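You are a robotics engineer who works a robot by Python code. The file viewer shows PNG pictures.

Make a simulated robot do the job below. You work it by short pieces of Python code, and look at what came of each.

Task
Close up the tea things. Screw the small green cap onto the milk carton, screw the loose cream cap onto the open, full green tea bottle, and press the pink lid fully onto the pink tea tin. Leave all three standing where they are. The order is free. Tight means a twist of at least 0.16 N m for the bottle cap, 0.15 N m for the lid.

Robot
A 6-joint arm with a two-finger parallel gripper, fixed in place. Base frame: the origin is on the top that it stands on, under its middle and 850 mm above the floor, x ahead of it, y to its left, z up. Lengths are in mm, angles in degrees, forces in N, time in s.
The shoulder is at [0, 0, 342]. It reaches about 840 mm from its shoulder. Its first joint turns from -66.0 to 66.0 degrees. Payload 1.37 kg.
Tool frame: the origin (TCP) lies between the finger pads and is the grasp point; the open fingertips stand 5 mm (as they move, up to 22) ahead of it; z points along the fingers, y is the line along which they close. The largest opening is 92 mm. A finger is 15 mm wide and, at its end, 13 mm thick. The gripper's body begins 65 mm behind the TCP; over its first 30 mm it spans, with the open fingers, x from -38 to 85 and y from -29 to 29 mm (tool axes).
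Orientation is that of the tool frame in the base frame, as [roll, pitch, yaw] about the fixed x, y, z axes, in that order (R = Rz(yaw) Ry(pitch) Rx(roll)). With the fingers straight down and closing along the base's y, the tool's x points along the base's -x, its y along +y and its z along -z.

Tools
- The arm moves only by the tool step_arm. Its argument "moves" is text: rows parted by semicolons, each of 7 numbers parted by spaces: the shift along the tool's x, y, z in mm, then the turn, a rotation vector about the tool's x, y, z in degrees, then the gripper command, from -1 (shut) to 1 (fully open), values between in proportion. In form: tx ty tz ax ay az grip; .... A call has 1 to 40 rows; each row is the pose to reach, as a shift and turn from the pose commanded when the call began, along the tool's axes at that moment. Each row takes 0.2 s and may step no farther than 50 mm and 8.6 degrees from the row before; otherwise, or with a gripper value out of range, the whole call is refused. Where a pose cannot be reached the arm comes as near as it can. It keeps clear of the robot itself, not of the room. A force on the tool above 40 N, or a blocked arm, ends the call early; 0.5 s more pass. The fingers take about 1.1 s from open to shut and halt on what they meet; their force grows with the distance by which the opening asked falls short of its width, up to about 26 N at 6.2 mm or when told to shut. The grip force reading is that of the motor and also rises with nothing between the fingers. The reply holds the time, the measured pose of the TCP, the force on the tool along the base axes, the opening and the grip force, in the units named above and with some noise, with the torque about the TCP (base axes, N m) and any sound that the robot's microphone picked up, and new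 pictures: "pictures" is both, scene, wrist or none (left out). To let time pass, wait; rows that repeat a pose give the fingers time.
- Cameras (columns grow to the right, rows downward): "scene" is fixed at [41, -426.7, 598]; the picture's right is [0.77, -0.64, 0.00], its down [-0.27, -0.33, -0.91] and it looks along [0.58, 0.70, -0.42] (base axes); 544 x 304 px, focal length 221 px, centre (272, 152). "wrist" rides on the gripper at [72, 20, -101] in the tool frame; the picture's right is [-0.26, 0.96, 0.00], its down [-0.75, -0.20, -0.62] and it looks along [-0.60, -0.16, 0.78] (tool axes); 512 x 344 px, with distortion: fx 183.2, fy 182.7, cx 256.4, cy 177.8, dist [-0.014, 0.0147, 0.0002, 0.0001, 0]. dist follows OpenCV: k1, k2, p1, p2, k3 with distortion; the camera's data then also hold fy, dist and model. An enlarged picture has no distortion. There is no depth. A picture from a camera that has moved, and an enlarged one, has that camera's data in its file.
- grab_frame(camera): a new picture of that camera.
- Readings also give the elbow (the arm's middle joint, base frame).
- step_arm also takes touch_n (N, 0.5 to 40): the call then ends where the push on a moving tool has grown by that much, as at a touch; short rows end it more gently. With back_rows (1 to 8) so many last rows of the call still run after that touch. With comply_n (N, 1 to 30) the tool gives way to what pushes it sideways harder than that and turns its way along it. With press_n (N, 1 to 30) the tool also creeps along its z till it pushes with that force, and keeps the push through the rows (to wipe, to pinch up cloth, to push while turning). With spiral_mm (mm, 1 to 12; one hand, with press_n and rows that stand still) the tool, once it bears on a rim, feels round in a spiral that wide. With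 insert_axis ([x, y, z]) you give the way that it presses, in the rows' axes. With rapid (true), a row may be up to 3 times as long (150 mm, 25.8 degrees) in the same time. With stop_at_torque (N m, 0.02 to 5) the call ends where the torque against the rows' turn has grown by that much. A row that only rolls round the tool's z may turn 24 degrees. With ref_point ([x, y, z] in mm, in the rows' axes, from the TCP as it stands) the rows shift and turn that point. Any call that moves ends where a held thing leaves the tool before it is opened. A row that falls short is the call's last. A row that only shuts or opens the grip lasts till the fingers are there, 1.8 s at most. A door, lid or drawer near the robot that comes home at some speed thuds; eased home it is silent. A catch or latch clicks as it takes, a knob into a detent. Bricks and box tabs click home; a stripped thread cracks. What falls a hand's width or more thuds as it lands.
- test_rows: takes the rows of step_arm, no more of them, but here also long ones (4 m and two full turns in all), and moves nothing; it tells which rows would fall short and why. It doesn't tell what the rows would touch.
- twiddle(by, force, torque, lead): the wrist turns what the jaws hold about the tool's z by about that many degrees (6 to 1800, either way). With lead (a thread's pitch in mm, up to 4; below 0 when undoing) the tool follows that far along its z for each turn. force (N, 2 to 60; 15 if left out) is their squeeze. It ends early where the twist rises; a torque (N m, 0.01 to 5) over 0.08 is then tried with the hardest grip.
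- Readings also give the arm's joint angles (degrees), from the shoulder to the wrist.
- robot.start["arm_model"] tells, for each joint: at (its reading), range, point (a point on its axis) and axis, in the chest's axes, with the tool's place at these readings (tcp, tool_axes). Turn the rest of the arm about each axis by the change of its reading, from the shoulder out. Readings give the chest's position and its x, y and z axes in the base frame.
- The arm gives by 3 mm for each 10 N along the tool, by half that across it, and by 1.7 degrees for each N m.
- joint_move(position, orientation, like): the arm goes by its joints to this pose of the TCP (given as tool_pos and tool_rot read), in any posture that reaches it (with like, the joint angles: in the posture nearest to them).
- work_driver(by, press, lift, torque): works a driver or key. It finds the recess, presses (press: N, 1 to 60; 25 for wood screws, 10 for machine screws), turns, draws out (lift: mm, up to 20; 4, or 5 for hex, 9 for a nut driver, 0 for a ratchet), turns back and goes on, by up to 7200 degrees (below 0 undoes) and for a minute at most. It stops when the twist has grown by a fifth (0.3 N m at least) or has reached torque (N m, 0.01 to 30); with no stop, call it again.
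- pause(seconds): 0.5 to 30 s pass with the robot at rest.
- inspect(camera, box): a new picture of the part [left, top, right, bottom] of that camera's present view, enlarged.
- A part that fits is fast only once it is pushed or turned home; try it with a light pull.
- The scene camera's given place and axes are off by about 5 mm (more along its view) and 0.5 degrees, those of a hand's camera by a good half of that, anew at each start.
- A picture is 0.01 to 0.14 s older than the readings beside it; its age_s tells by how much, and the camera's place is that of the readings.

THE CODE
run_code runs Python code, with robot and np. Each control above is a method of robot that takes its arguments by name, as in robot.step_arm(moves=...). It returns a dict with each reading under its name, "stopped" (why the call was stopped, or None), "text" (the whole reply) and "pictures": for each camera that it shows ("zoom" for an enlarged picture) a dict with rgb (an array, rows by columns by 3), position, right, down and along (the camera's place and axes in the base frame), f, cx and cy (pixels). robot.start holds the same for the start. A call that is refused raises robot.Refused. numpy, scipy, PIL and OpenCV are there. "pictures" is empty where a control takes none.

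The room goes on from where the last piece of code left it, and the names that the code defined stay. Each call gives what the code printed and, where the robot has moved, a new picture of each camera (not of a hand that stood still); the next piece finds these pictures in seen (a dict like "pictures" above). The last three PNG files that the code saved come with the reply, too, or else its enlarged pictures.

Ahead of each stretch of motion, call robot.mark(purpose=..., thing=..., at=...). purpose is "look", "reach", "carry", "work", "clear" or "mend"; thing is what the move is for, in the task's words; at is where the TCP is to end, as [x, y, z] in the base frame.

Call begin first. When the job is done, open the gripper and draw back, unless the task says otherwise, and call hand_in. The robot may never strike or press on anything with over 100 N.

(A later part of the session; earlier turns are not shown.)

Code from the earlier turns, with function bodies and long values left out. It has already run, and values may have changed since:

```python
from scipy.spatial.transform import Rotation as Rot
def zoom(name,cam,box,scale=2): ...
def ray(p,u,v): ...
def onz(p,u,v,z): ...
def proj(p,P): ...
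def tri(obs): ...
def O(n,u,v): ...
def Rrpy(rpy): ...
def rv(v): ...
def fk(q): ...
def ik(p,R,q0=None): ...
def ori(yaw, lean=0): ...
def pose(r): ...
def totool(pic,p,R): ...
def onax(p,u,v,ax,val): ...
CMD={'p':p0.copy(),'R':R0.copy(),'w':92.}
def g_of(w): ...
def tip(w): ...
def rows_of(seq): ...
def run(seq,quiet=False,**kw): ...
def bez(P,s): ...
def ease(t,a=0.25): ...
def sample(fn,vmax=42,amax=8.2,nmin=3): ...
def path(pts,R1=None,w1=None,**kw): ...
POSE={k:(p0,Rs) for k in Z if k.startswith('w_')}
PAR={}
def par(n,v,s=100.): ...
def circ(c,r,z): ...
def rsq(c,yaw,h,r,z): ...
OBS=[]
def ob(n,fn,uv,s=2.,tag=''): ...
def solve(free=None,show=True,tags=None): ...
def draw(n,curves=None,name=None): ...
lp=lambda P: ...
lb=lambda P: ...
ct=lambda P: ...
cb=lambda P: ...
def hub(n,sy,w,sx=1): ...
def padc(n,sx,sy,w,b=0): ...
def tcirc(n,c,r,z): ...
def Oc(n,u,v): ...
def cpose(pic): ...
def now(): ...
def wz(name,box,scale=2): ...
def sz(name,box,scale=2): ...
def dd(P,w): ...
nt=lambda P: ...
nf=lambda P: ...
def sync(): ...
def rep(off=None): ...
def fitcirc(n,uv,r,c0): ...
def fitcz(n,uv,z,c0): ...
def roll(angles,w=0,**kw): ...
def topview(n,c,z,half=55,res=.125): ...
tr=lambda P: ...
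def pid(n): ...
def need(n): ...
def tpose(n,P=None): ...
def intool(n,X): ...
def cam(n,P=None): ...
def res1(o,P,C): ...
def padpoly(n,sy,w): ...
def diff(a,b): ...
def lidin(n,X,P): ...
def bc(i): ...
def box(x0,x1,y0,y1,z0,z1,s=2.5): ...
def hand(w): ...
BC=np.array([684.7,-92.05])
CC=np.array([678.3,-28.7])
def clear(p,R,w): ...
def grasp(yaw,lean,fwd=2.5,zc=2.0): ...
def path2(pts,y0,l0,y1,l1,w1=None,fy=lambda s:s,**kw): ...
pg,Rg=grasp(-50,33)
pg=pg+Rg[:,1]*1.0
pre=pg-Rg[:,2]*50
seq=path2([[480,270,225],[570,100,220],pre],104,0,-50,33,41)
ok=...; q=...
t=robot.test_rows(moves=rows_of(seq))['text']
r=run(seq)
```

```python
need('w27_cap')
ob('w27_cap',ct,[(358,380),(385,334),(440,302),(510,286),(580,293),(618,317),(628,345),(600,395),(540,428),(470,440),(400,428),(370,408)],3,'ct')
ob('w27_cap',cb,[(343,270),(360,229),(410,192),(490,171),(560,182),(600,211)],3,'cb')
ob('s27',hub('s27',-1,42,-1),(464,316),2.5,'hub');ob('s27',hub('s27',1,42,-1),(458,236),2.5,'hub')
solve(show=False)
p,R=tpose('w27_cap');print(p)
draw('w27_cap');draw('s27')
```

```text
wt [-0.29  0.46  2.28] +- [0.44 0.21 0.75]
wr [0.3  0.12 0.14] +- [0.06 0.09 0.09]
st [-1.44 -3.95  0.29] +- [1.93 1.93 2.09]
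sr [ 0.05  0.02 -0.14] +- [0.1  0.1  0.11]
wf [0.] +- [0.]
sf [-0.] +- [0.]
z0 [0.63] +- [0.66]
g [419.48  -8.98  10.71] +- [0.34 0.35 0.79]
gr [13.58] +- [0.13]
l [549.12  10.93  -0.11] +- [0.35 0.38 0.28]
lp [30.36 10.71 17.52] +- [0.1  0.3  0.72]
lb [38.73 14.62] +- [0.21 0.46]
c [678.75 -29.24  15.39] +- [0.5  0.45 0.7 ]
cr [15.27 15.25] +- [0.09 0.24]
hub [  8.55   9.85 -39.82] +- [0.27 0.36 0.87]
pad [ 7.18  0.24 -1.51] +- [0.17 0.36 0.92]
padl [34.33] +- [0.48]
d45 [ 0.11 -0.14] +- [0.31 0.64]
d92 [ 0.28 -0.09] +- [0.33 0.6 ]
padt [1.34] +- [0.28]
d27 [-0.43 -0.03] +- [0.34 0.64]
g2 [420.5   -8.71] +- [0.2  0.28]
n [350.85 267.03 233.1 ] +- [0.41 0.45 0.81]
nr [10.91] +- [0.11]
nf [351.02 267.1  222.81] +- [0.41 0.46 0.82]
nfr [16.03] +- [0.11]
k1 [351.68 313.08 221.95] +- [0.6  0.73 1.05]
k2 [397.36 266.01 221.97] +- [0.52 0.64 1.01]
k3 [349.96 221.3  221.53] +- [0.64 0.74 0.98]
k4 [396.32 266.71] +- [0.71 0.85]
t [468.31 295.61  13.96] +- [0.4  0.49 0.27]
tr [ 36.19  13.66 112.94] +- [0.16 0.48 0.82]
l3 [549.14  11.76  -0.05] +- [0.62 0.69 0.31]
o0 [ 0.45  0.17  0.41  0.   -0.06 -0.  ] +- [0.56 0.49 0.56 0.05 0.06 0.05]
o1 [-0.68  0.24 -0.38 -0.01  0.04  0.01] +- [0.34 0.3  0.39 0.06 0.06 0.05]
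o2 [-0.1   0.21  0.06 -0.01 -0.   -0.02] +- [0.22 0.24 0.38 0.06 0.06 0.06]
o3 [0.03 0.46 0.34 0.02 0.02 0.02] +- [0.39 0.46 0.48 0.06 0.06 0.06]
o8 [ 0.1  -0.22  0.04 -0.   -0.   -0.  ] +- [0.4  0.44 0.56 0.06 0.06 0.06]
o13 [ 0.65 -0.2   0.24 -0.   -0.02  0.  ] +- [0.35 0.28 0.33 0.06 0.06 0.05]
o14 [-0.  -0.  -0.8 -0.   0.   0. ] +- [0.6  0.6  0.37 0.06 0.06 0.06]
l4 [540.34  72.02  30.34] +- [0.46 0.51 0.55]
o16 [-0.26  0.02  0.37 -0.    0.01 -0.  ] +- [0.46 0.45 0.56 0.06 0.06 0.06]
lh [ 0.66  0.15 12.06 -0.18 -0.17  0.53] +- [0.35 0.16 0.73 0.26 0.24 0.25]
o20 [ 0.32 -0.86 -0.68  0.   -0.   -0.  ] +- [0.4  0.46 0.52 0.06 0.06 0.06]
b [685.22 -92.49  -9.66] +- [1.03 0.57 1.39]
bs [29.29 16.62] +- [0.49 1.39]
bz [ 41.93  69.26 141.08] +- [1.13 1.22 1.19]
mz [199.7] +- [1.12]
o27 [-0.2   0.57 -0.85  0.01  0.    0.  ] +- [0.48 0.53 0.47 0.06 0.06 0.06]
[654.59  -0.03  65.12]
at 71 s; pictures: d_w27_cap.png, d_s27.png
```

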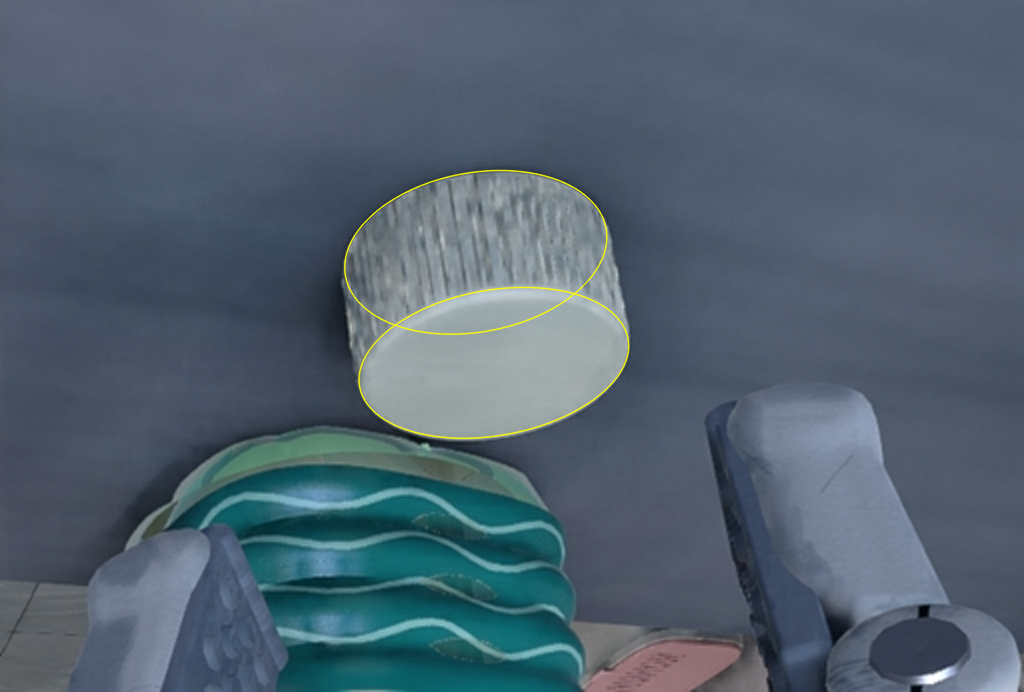

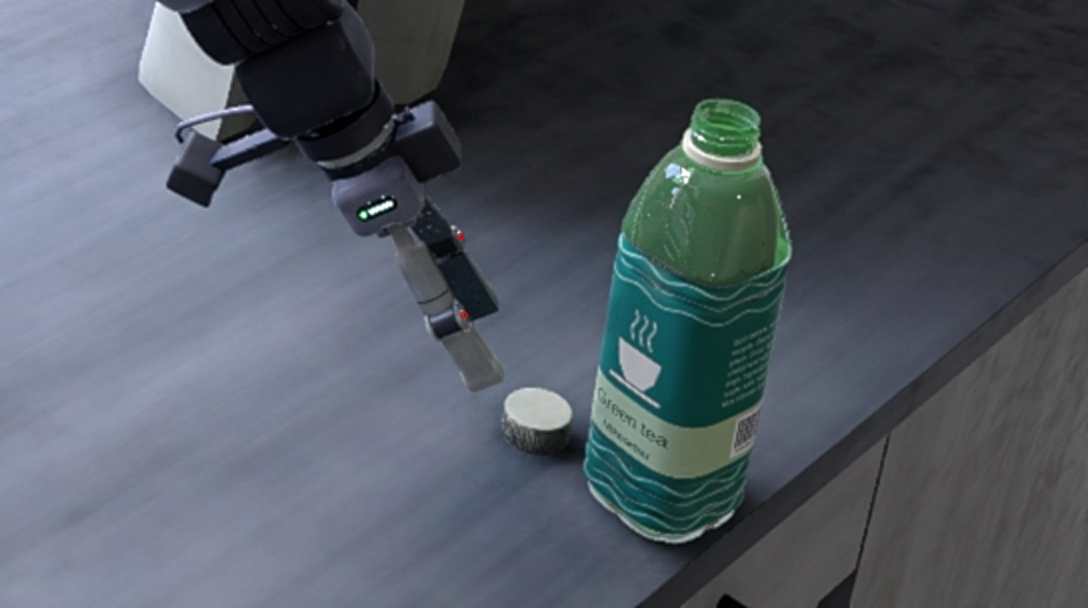

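```python
CC=PAR['c'][:2].copy();BC=PAR['b'][:2].copy()
CMD['p'],CMD['R']=tpose('w27_cap')
pg,Rg=grasp(-50,33);pg=pg+Rg[:,1]*0.7
r=run(path([pg-Rg[:,2]*22,pg],Rg,41,vmax=14));rep();print(pg)
wz('w28_cap',[200,110,320,190]);sz('s28',[280,160,380,230])
if not r['stopped'] and np.linalg.norm(r['force'])<4:
    r=run([(pg,Rg,0)]);rep()
wz('w29_cap',[200,110,320,190]);sz('s29',[305,188,361,220]);diff('s27','s28')
```

```text
clock: 72.7
tool_pos: [674.5, -23.9, 24.2]
tool_rot: [-180.0, 32.8, 129.9]
force: [-0.2, 0.6, 0.3]
moment: [0.02, 0.02, 0.0]
grip_width: 42.0
gripper_force: 0.1
joint angles: [-5.4, 88.9, 0.0, 35.0, -40.4, 43.7, 82.4]
elbow: [358.9, 32.5, 318.0]
joints allow a turn about the tool's z of: [90.0, -250.0]
chest position: [-1.1, 1.2, 341.8]
chest axes: [[1.0, 0.0, 0.0], [0.0, 1.0, 0.0], [0.0, 0.0, 1.0]]
tcp [675.66 -24.59  24.72] [-179.93   32.96  129.9 ] 
[673.47 -21.86  23.86]
clock: 73.4
tool_pos: [674.5, -24.1, 24.1]
tool_rot: [-180.0, 32.8, 129.9]
force: [0.2, 0.3, -0.1]
mean force: [0.2, 0.1, -0.13]
moment: [0.04, 0.02, -0.03]
grip_width: 30.2
gripper_force: 25.9
joint angles: [-5.4, 88.9, 0.0, 35.0, -40.4, 43.7, 82.4]
elbow: [355.4, 33.0, 317.5]
joints allow a turn about the tool's z of: [90.0, -250.0]
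chest position: [-1.1, 1.2, 341.8]
chest axes: [[1.0, 0.0, 0.0], [0.0, 1.0, 0.0], [0.0, 0.0, 1.0]]
tcp [675.64 -24.8   24.62] [-179.92   32.96  129.89]
at 73 s; pictures: scene, wrist, w29_cap.png, s29.png, diff.png
```

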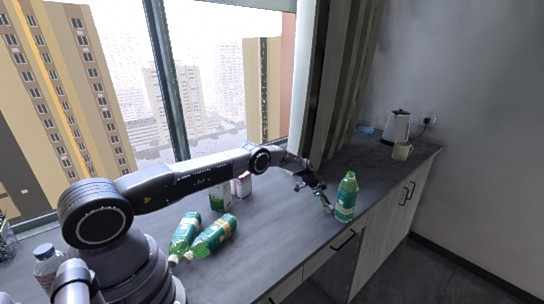

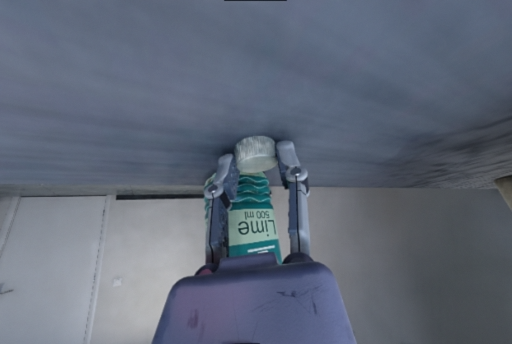

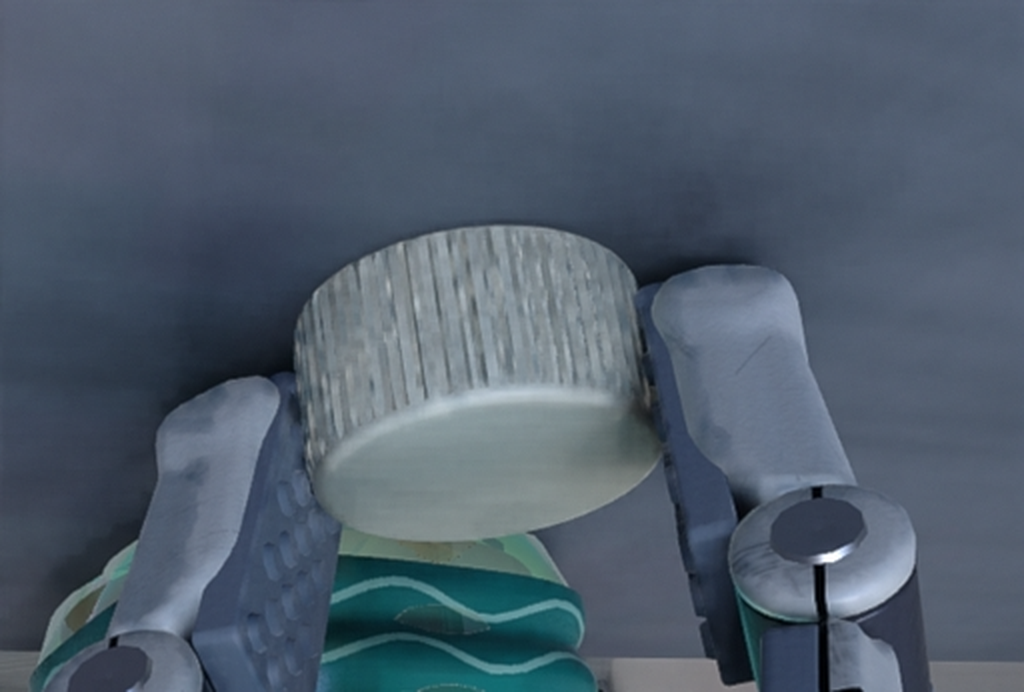

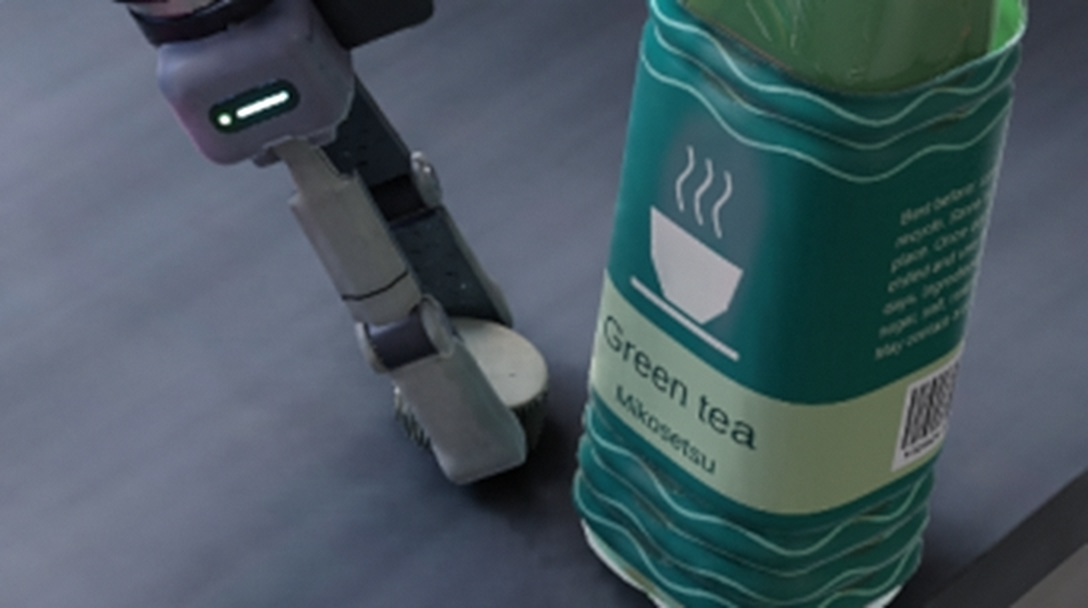

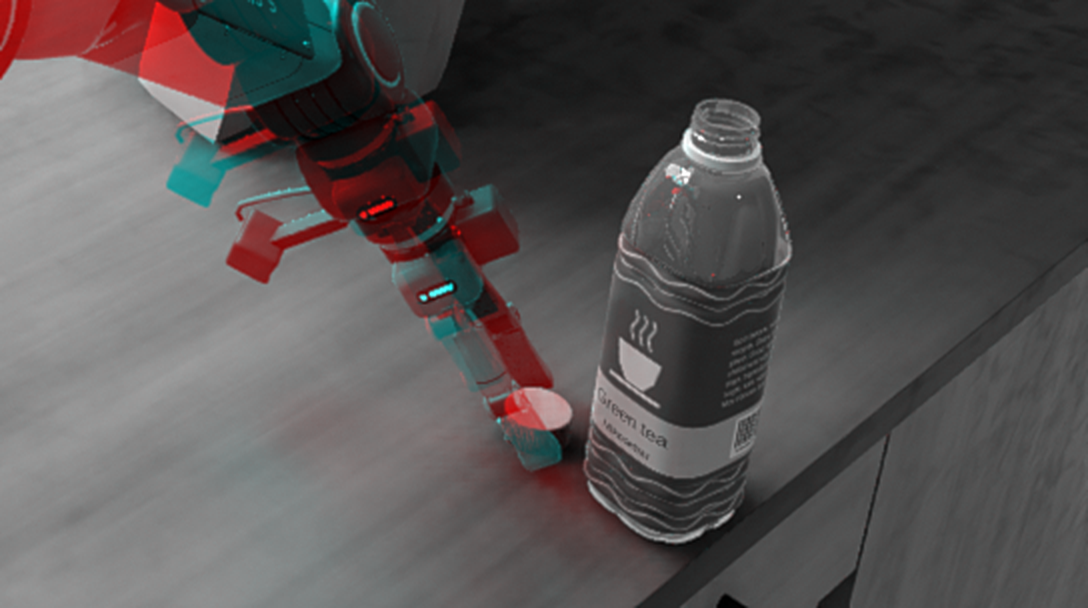

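```python
CR0=POSE['w29_cap'][1].T   # cap axes (world aligned at pick) in the tool frame
par('ch',[14,0,22]);par('cht',[0,0],.4)
def capin(n,X,P,k='ch'): return intool(n,np.atleast_2d(X)@(CR0@rv([*P[k+'t'],0])).T+P[k])
CH_=lambda P:P['c'][2]-P['z0'][0]
ob('w29_cap',lambda P:capin('w29_cap',circ([0,0],P['cr'][1],0),P),[(295,335),(312,294),(370,253),(440,230),(500,224),(570,230),(620,256),(637,285)],3,'ch')
ob('w29_cap',lambda P:capin('w29_cap',circ([0,0],P['cr'][0],CH_(P)),P),[(314,487),(345,440),(420,404),(520,385),(610,391),(662,455),(620,496),(540,530),(450,541),(380,537),(340,522)],3.5,'ch')
solve(['ch','cht'],tags=['ch']);draw('w29_cap')
CIN=PAR['ch'].copy();CAX=CR0@rv([*PAR['cht'],0])[:,2];print(CAX,np.degrees(np.arctan2(CAX[0],CAX[2])))
sync();CMD['w']=0
Rs_=ori(45,33);tgt=np.r_[BC,199.7+22]-Rs_@CIN
seq=path2([[655,0,80],[645,10,290],[665,-50,300],tgt+[0,0,35],tgt],-50,33,45,33,0,vmax=28)
q=r['joint angles']
for p,R,w in seq:
    q,e=ik(p,R,q);c=clear(p,R,31);m=min(min(v[:3]) for v in c.values());cb_=p+R@CIN;print(p.round(0),q.round(0),round(e,1),m,'cap',round(np.linalg.norm(cb_[:2]-BC)),round(cb_[2]))
print(robot.test_rows(moves=rows_of(seq))['text'])
```

```text
ch [ 6.56  0.15 24.22] +- [0.36 0.16 0.62]
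cht [-0.45 -0.07] +- [0.37 0.34]
w29_cap ch 0.6; w29_cap ch 1.8
[-0.54  0.   -0.84] -147.42549920923238
[675. -24.  26.] [ -5.  89.   0.  35. -40.  44.  82.] 0.0 2.7 cap 63 2
[674. -23.  29.] [ -5.  87.   0.  38. -41.  42.  82.] 0.0 3.7 cap 64 5
[672. -21.  35.] [ -5.  85.   0.  42. -42.  40.  83.] 0.0 5.4 cap 66 11
[670. -18.  45.] [ -5.  82.   0.  47. -44.  37.  82.] 0.0 7.6 cap 70 22
[667. -15.  60.] [ -5.  79.   0.  52. -45.  34.  82.] 0.0 10.2 cap 73 36
[664. -12.  81.] [ -5.  74.   0.  58. -46.  31.  79.] 0.0 12.9 cap 77 57
[661. -10. 106.] [ -5.  70.   0.  63. -46.  28.  75.] 0.0 15.0 cap 80 82
[659.  -9. 133.] [ -4.  66.   0.  67. -43.  25.  68.] 0.0 15.9 cap 82 109
[658. -10. 159.] [ -3.  62.   0.  69. -38.  24.  59.] 0.0 15.5 cap 82 135
[657. -12. 184.] [ -2.  59.   0.  71. -32.  22.  48.] 0.0 21.7 cap 81 160
[657. -16. 206.] [ -1.  56.   0.  72. -23.  22.  34.] 0.0 24.9 cap 77 183
[658. -21. 226.] [  0.  54.   0.  72. -13.  22.  20.] 0.0 28.1 cap 73 202
[659. -28. 242.] [ 2. 53.  0. 71. -4. 24.  6.] 0.0 32.4 cap 66 218
[661. -36. 255.] [ 4. 52.  0. 70.  4. 26. -7.] 0.0 37.4 cap 59 231
[663. -44. 265.] [  5.  52.   0.  68.  11.  28. -18.] 0.0 43.7 cap 51 241
[666. -52. 271.] [  7.  52.   0.  65.  17.  32. -28.] 0.0 49.4 cap 43 248
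[669. -61. 275.] [  9.  53.   0.  62.  21.  35. -37.] 0.0 52.9 cap 35 251
[671. -70. 276.] [ 10.  55.   0.  59.  25.  39. -44.] 0.0 53.7 cap 26 252
[674. -78. 274.] [ 12.  57.   0.  55.  27.  43. -51.] 0.0 52.1 cap 18 250
[676. -85. 270.] [ 13.  59.   0.  51.  29.  48. -56.] 0.0 48.5 cap 12 247
[678. -91. 265.] [ 14.  61.   0.  47.  30.  52. -61.] 0.0 43.4 cap 6 242
[679. -94. 260.] [ 15.  64.   0.  43.  31.  56. -65.] 0.0 38.2 cap 3 236
[679. -96. 255.] [ 15.  66.   0.  39.  31.  59. -67.] 0.0 33.3 cap 1 231
[680. -98. 251.] [ 16.  68.   0.  36.  32.  61. -69.] 0.0 29.2 cap 0 227
[680. -98. 248.] [ 16.  69.   0.  34.  32.  63. -70.] 0.0 26.1 cap 0 224
[680. -98. 246.] [ 16.  70.   0.  32.  32.  64. -71.] 0.0 24.3 cap 0 222
[680. -98. 246.] [ 16.  70.   0.  32.  32.  65. -71.] 0.0 23.6 cap 0 222
every row is in reach
at 73 s; pictures: scene, wrist, d_w29_cap.png
```

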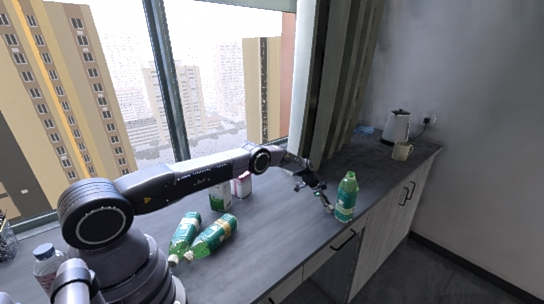

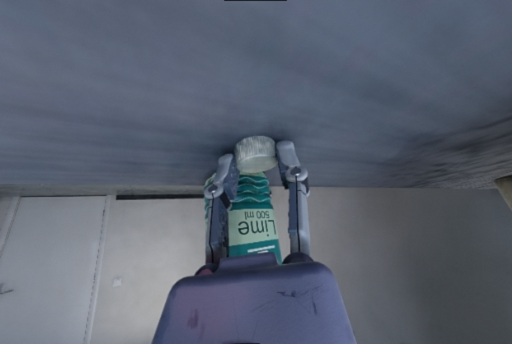

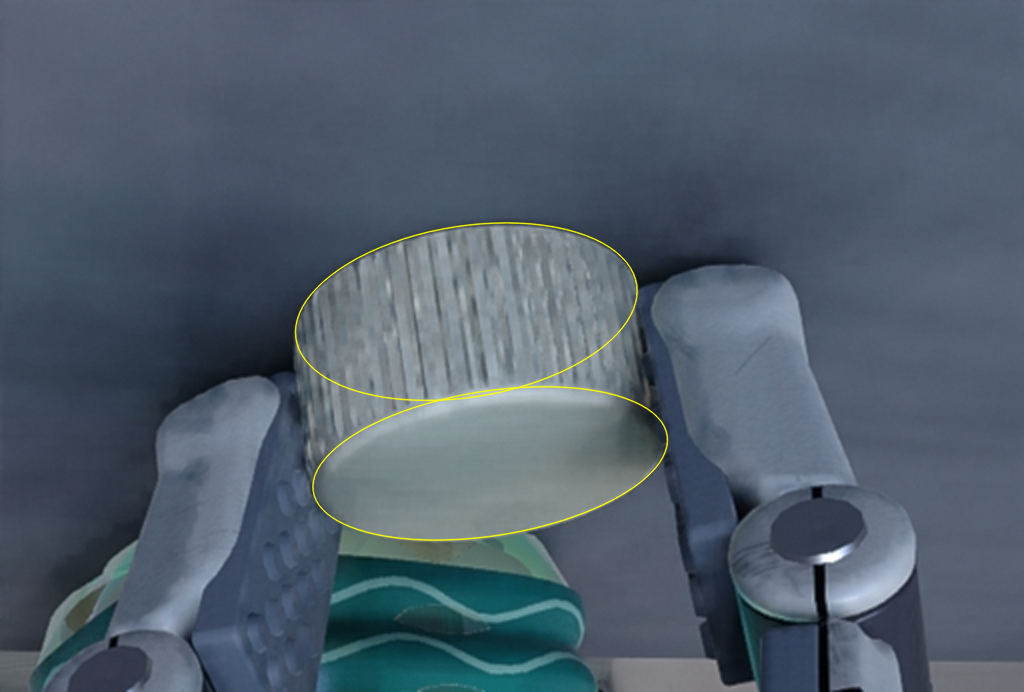

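```python
seq=path2([[648,10,70],[635,22,290],[660,-50,295],tgt+[0,0,30],tgt],-50,33,45,32.8,0,vmax=28)
assert 'every row' in robot.test_rows(moves=rows_of(seq))['text']
robot.mark(purpose='carry',thing='cream cap',at=[680,-98,218])
r=run(seq);rep(CIN);print(tgt)
wz('w30_cap',[200,95,320,180]);sz('s30',[320,150,376,186]);wz('w30_all',[150,10,380,190])
```

```text
clock: 79.0
tool_pos: [678.5, -95.0, 245.0]
tool_rot: [-179.9, 32.8, -134.9]
force: [0.6, 0.6, 0.0]
moment: [0.0, 0.01, -0.03]
grip_width: 30.2
gripper_force: 25.8
joint angles: [15.7, 69.2, 0.0, 33.9, 31.9, 63.3, -71.8]
elbow: [335.1, -97.4, 440.3]
joints allow a turn about the tool's z of: [240.0, -100.0]
chest position: [-1.1, 1.2, 341.8]
chest axes: [[1.0, 0.0, 0.0], [0.0, 1.0, 0.0], [0.0, 0.0, 1.0]]
tcp [677.73 -95.28 246.28] [-179.92   32.79 -134.89] ('held', array([683.01, -89.81, 222.36]))
[679.9  -98.04 245.59]
at 79 s; pictures: scene, wrist, w30_cap.png, s30.png, w30_all.png
```

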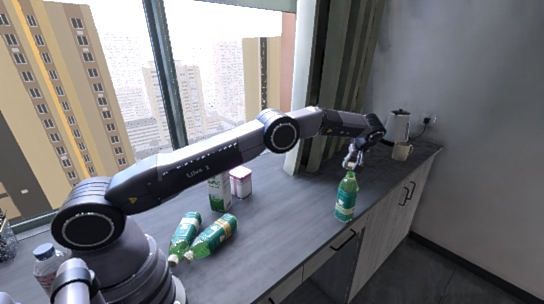

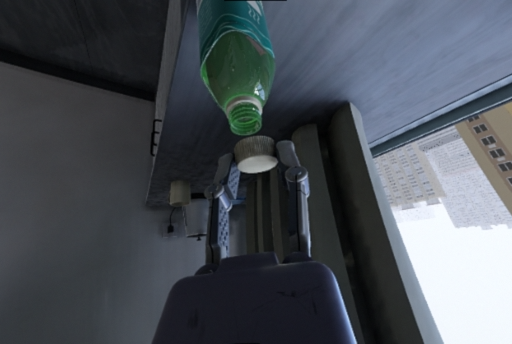

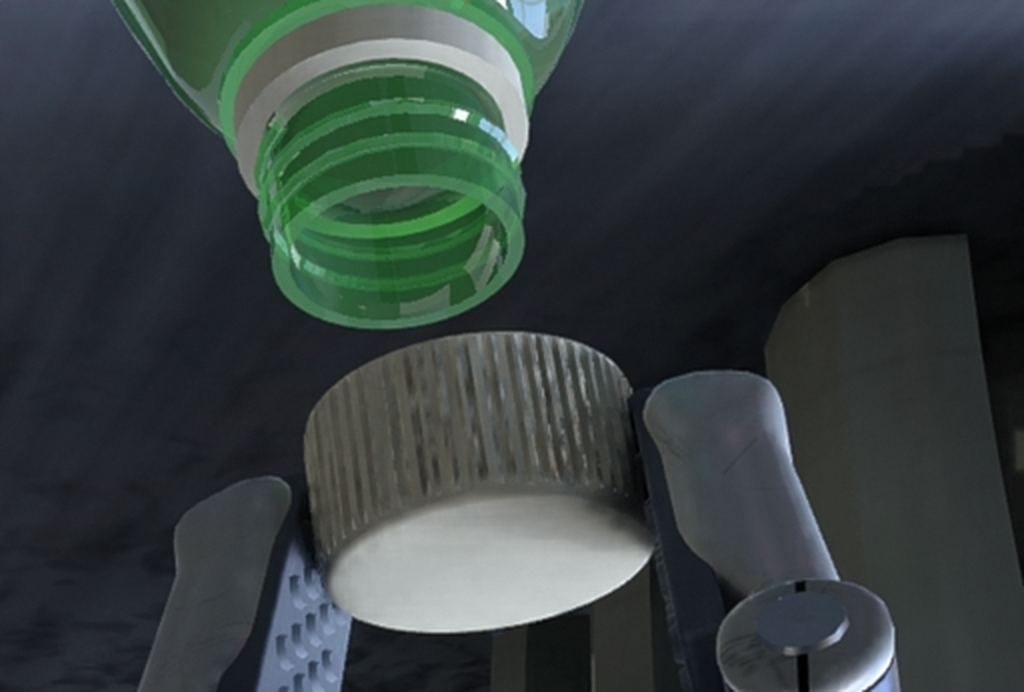

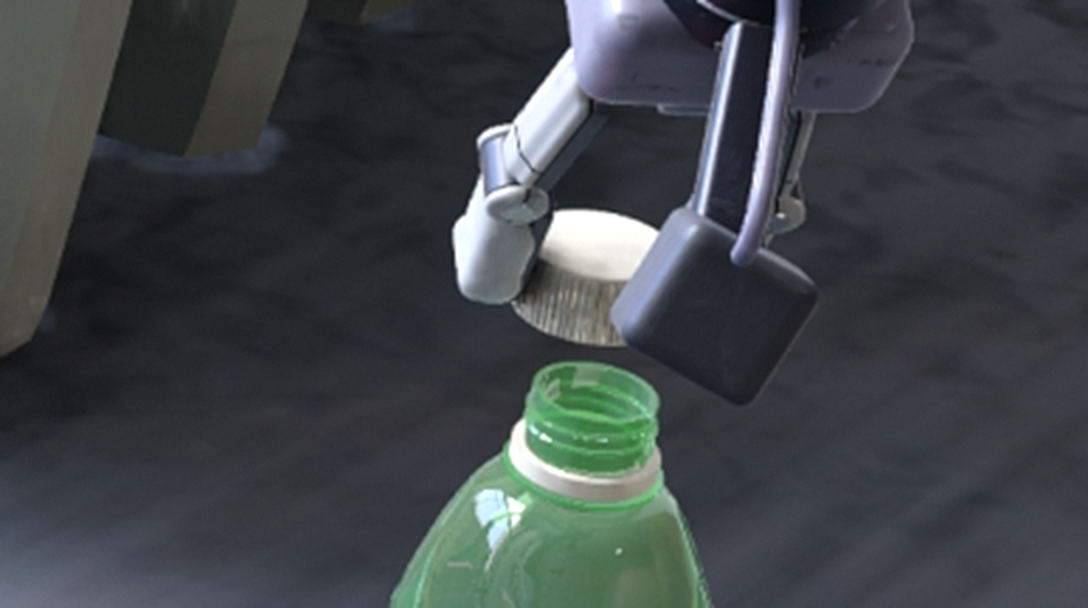

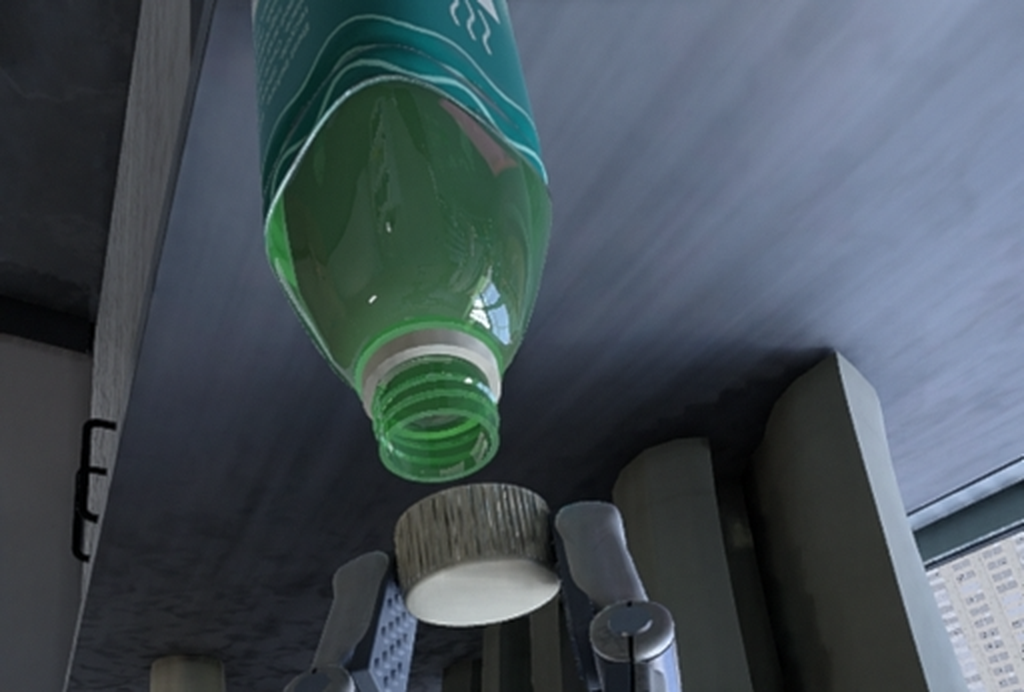

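```python
import os
fs=sorted(f for f in os.listdir('.') if 'wrist' in f);print(fs[-14:])
wz('w30_lab',[185,0,295,100])
for n in('w27_cap','w28_cap'): draw(n,[rsq(PAR['b'],PAR['b'][2],*PAR['bs'],z) for z in (12,22,32,42)])
```

```text
[]
at 79 s; pictures: w30_lab.png, d_w27_cap.png, d_w28_cap.png
```

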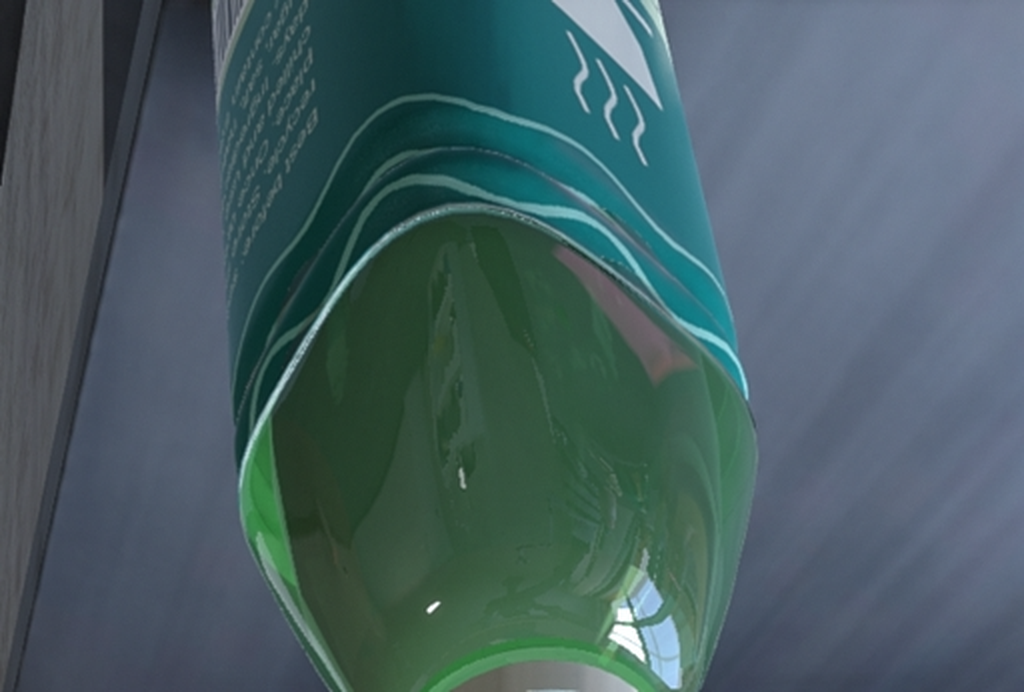

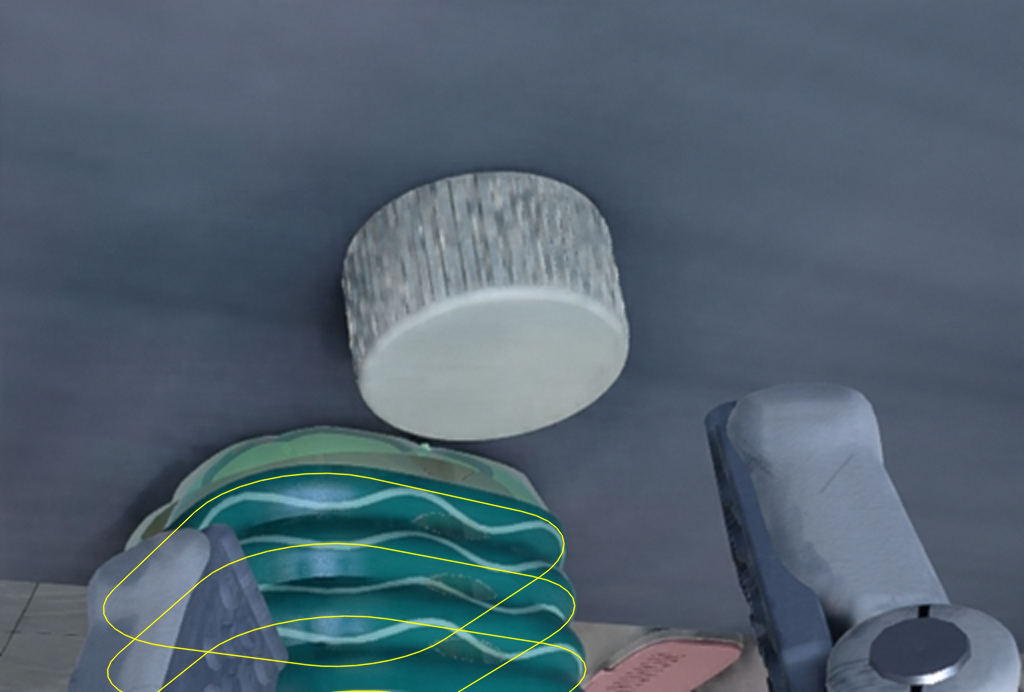

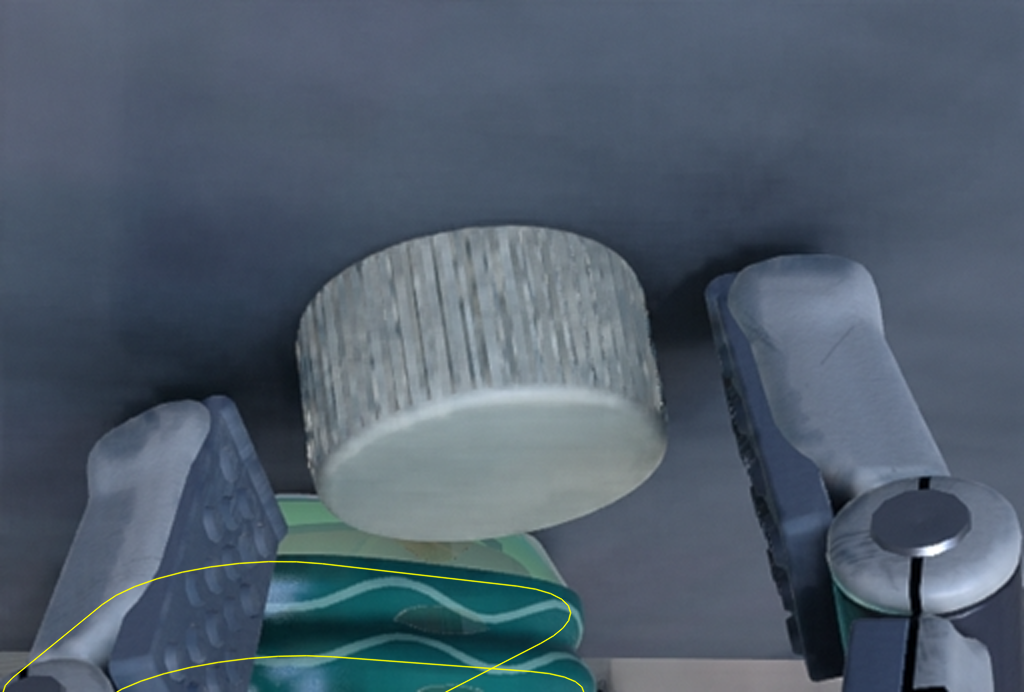

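```python
for n in('w28_cap','w29_cap','w30_cap'): need(n)
def sil(n,side):
    def f(P):
        X=rsq(P['b'],P['b'][2],*P['bs'],0);c=cam(n,P)['position'];d=X[:,:2]-c[:2];d0=P['b'][:2]-c[:2]
        a=np.arctan2(d0[0]*d[:,1]-d0[1]*d[:,0],d@d0);x=X[np.argmax(side*a)]
        return np.array([x,x+[0,0,140]])
    return f
ob('w27_cap',sil('w27_cap',1),[(565,548),(576,610),(585,660)],4,'bbs')
ob('w28_cap',sil('w28_cap',1),[(582,618),(594,680)],4,'bbs')
ob('w29_cap',sil('w29_cap',1),[(582,618),(594,680)],4,'bbs');ob('w29_cap',sil('w29_cap',-1),[(31,688)],4,'bbs')
ob('w30_lab',sil('w30_lab',1),[(660,20),(700,185),(728,305)],3,'bbs');ob('w30_lab',sil('w30_lab',-1),[(212,20),(220,160),(228,300)],3,'bbs')
ob('w30_lab',bc(2),[(241,490),(268,410),(330,305),(380,245),(440,213),(490,211),(550,233),(620,282),(690,335),(740,388)],3,'bb')
ob('w28_cap',cb,[(297,335),(314,294),(372,254),(442,231),(502,225),(572,231),(622,257),(640,285)],3,'cb')
ob('w28_cap',ct,[(315,487),(346,440),(421,405),(521,386),(611,392),(666,440),(622,496),(541,530),(451,541),(381,537),(341,522)],3.5,'ct')
par('mr',12.5);mt=lambda P:circ(P['b'],P['mr'][0],P['mz'][0])
ob('w30_cap',mt,[(272,265),(295,218),(350,188),(420,175),(480,185),(515,210),(524,240),(500,286),(450,316),(385,329),(325,320),(285,295)],2.5,'bbm')
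ob('s30',mt,[(529,392),(548,366),(585,361),(630,372),(659,402),(640,424),(600,428),(555,415)],3,'bbm')
ob('w30_cap',lambda P:capin('w30_cap',circ([0,0],P['cr'][1],0),P),[(304,440),(320,399),(375,361),(440,339),(500,331),(565,338),(612,362),(630,388)],3,'ch')
ob('w30_cap',lambda P:capin('w30_cap',circ([0,0],P['cr'][0],CH_(P)),P),[(324,580),(352,538),(425,503),(520,484),(605,490),(651,555),(615,589),(540,621),(450,633),(390,629),(350,614)],3.5,'ch')
ob('s30',lambda P:capin('s30',circ([0,0],P['cr'][1],0),P),[(513,305),(540,329),(580,343),(620,346)],3,'ch')
ob('s30',lambda P:capin('s30',circ([0,0],P['cr'][0],CH_(P)),P),[(570,209),(620,213),(655,230),(560,270),(610,281)],3,'ch')
solve(show=False)
p,R=tpose('w30_cap');CIN=PAR['ch'].copy();CAX=CR0@rv([*PAR['cht'],0])[:,2];print('cap',p+R@CIN,R@CAX*100)
print('; '.join('%s %s %.1f'%(o[0],o[4],np.sqrt(np.mean(res1(o,PAR,{})**2))*o[3]) for o in OBS if o[4][:2] in('bb','ch')))
draw('w30_cap');draw('w30_lab');draw('s30')
```

```text
wt [0.15 0.58 1.47] +- [0.41 0.19 0.72]
wr [0.33 0.06 0.17] +- [0.06 0.08 0.08]
st [-2.23 -3.83  2.1 ] +- [1.86 1.86 2.03]
sr [-0.02 -0.01 -0.17] +- [0.09 0.09 0.1 ]
wf [0.] +- [0.]
sf [-0.] +- [0.]
z0 [1.21] +- [0.66]
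g [419.64  -9.14  11.32] +- [0.33 0.33 0.79]
gr [13.61] +- [0.13]
l [549.49  10.69  -0.14] +- [0.33 0.32 0.28]
lp [30.41 10.73 18.27] +- [0.1  0.3  0.71]
lb [38.74 14.56] +- [0.21 0.46]
c [679.63 -29.52  15.87] +- [0.37 0.34 0.66]
cr [15.35 15.36] +- [0.07 0.11]
hub [  8.73   9.95 -40.47] +- [0.27 0.36 0.88]
pad [ 7.22  0.37 -1.9 ] +- [0.17 0.36 0.95]
padl [34.45] +- [0.47]
d45 [ 0.1  -0.17] +- [0.32 0.64]
d92 [ 0.37 -0.15] +- [0.34 0.6 ]
padt [1.35] +- [0.28]
d27 [-0.46 -0.08] +- [0.34 0.65]
g2 [420.55  -8.86] +- [0.2  0.27]
n [350.83 267.15 233.92] +- [0.4  0.45 0.82]
nr [10.94] +- [0.11]
nf [351.   267.22 223.61] +- [0.4  0.45 0.82]
nfr [16.06] +- [0.11]
k1 [351.66 313.32 222.67] +- [0.59 0.73 1.05]
k2 [397.42 266.12 222.78] +- [0.51 0.63 1.02]
k3 [349.9  221.33 222.39] +- [0.63 0.73 0.98]
k4 [396.49 266.61] +- [0.7  0.84]
t [468.45 295.66  13.93] +- [0.38 0.46 0.26]
tr [ 36.23  13.64 113.61] +- [0.16 0.48 0.82]
l3 [549.11  11.49  -0.07] +- [0.62 0.68 0.3 ]
o0 [ 0.45  0.01  0.59 -0.02 -0.07  0.  ] +- [0.55 0.47 0.58 0.05 0.07 0.05]
o1 [-0.53  0.24 -0.4  -0.01  0.05  0.01] +- [0.33 0.29 0.38 0.06 0.06 0.05]
o2 [-0.05  0.21  0.05 -0.01  0.   -0.02] +- [0.22 0.24 0.37 0.06 0.06 0.06]
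o3 [-0.09  0.53  0.6   0.02  0.02  0.01] +- [0.38 0.45 0.49 0.06 0.06 0.06]
o8 [-0.02 -0.15  0.07 -0.   -0.   -0.  ] +- [0.4  0.43 0.56 0.06 0.06 0.06]
o13 [ 1.03 -0.21  0.26 -0.   -0.03  0.  ] +- [0.33 0.25 0.32 0.06 0.06 0.05]
o14 [-0.    0.   -0.87 -0.01  0.    0.  ] +- [0.6  0.6  0.37 0.06 0.06 0.06]
l4 [540.59  71.8   30.33] +- [0.45 0.47 0.55]
o16 [-0.06 -0.01  0.48 -0.   -0.   -0.  ] +- [0.44 0.45 0.58 0.06 0.06 0.06]
lh [ 0.92  0.18 11.4  -0.17 -0.18  0.56] +- [0.33 0.16 0.72 0.26 0.24 0.25]
o20 [ 0.41 -0.62 -0.59  0.   -0.   -0.  ] +- [0.38 0.43 0.51 0.06 0.06 0.06]
b [686.43 -92.62  -8.68] +- [0.38 0.36 0.72]
bs [29.6  18.15] +- [0.22 0.67]
bz [ 42.36  69.65 141.23] +- [0.78 0.88 0.81]
mz [201.35] +- [0.72]
o27 [ 0.66  0.41 -0.45  0.01 -0.01  0.01] +- [0.41 0.44 0.39 0.06 0.06 0.06]
ch [ 6.57  0.07 23.64] +- [0.43 0.17 0.89]
cht [-0.73 -0.05] +- [0.35 0.3 ]
o28 [-0.65  0.11 -0.35  0.01  0.01 -0.  ] +- [0.4  0.46 0.36 0.06 0.06 0.06]
o29 [-0.66  0.07 -0.   -0.    0.   -0.01] +- [0.49 0.55 0.6  0.06 0.06 0.06]
o30 [-0.25 -0.02 -0.84  0.02 -0.01 -0.  ] +- [0.45 0.43 0.48 0.06 0.06 0.06]
mr [12.62] +- [0.1]
cap [682.59 -90.1  222.01] [-1.06 -0.03 99.99]
s_bbase bb 3.7; s_bbase bb 2.8; w13_bot bb 1.2; w_bottle bb 2.1; w_bottle bb 0.8; w_bottle bb 2.0; s_bottle bb 1.0; s_bottle bbm 1.3; w_bottle bbm 2.9; w29_cap ch 0.5; w29_cap ch 1.4; w27_cap bbs 0.8; w28_cap bbs 0.7; w29_cap bbs 1.6; w29_cap bbs 7.0; w30_lab bbs 0.7; w30_lab bbs 1.3; w30_lab bb 1.9; w30_cap bbm 1.3; s30 bbm 3.2; w30_cap ch 0.9; w30_cap ch 1.4; s30 ch 0.7; s30 ch 1.5
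at 79 s; pictures: d_w30_cap.png, d_w30_lab.png, d_s30.png
```

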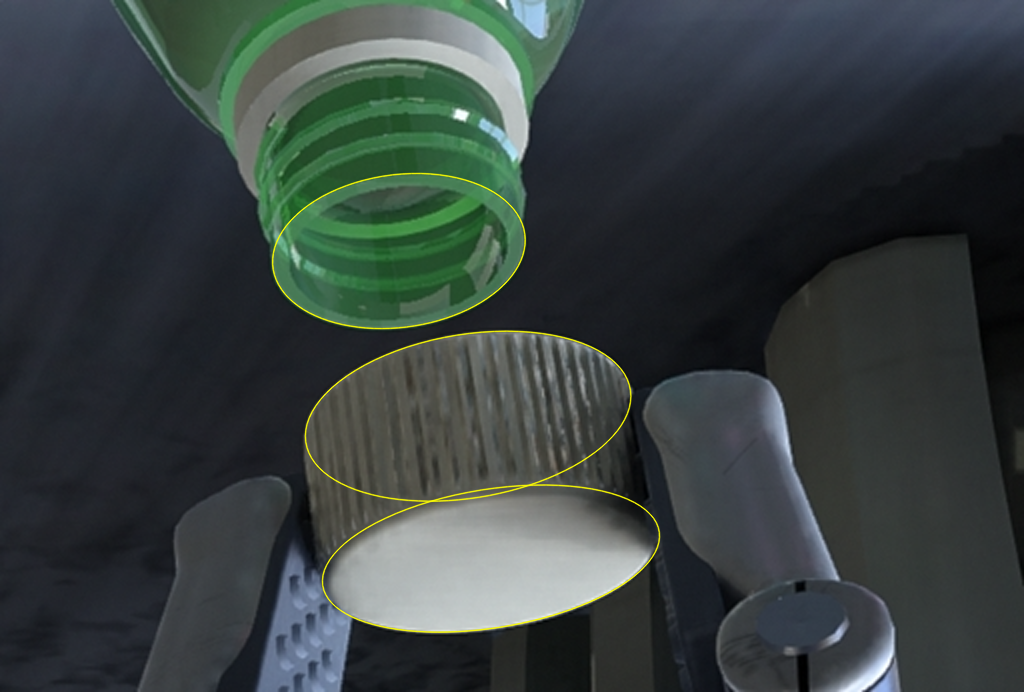

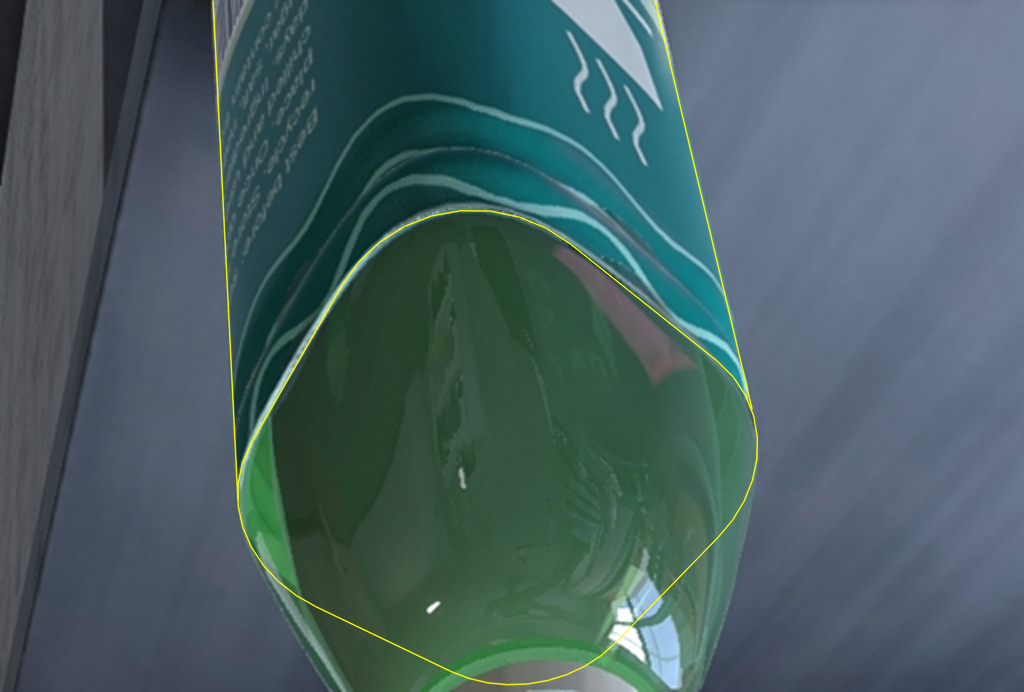

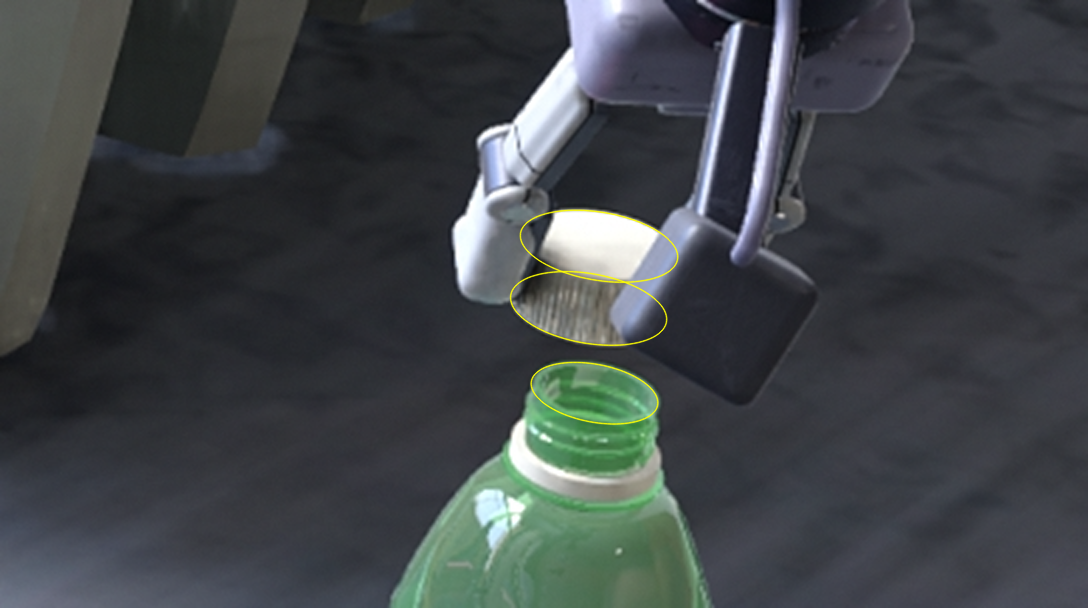

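```python
CMD['p'],CMD['R']=tpose('w30_cap');CMD['w']=0
M=np.array([686.2,-92.75,201.4]);Rs_=ori(45,32.8);B=M-Rs_@CIN
r=run(path([B+[0,0,12],B+[0,0,3.5]],Rs_,0,vmax=9));rep(CIN)
wz('w31_cap',[200,95,320,180]);sz('s31',[320,150,376,186])
```

```text
clock: 79.9
tool_pos: [681.4, -98.6, 227.0]
tool_rot: [-179.9, 32.8, -134.9]
force: [0.5, 0.1, -0.5]
moment: [0.03, 0.01, -0.01]
grip_width: 30.2
gripper_force: 25.5
joint angles: [15.9, 71.9, 0.0, 31.3, 32.0, 63.2, -72.1]
elbow: [337.9, -98.7, 425.4]
joints allow a turn about the tool's z of: [240.0, -100.0]
chest position: [-1.1, 1.2, 341.8]
chest axes: [[1.0, 0.0, 0.0], [0.0, 1.0, 0.0], [0.0, 0.0, 1.0]]
tcp [682.13 -97.85 225.73] [-179.84   32.76 -134.92] ('held', array([687.26, -92.7 , 202.3 ]))
at 80 s; pictures: scene, wrist, w31_cap.png, s31.png
```

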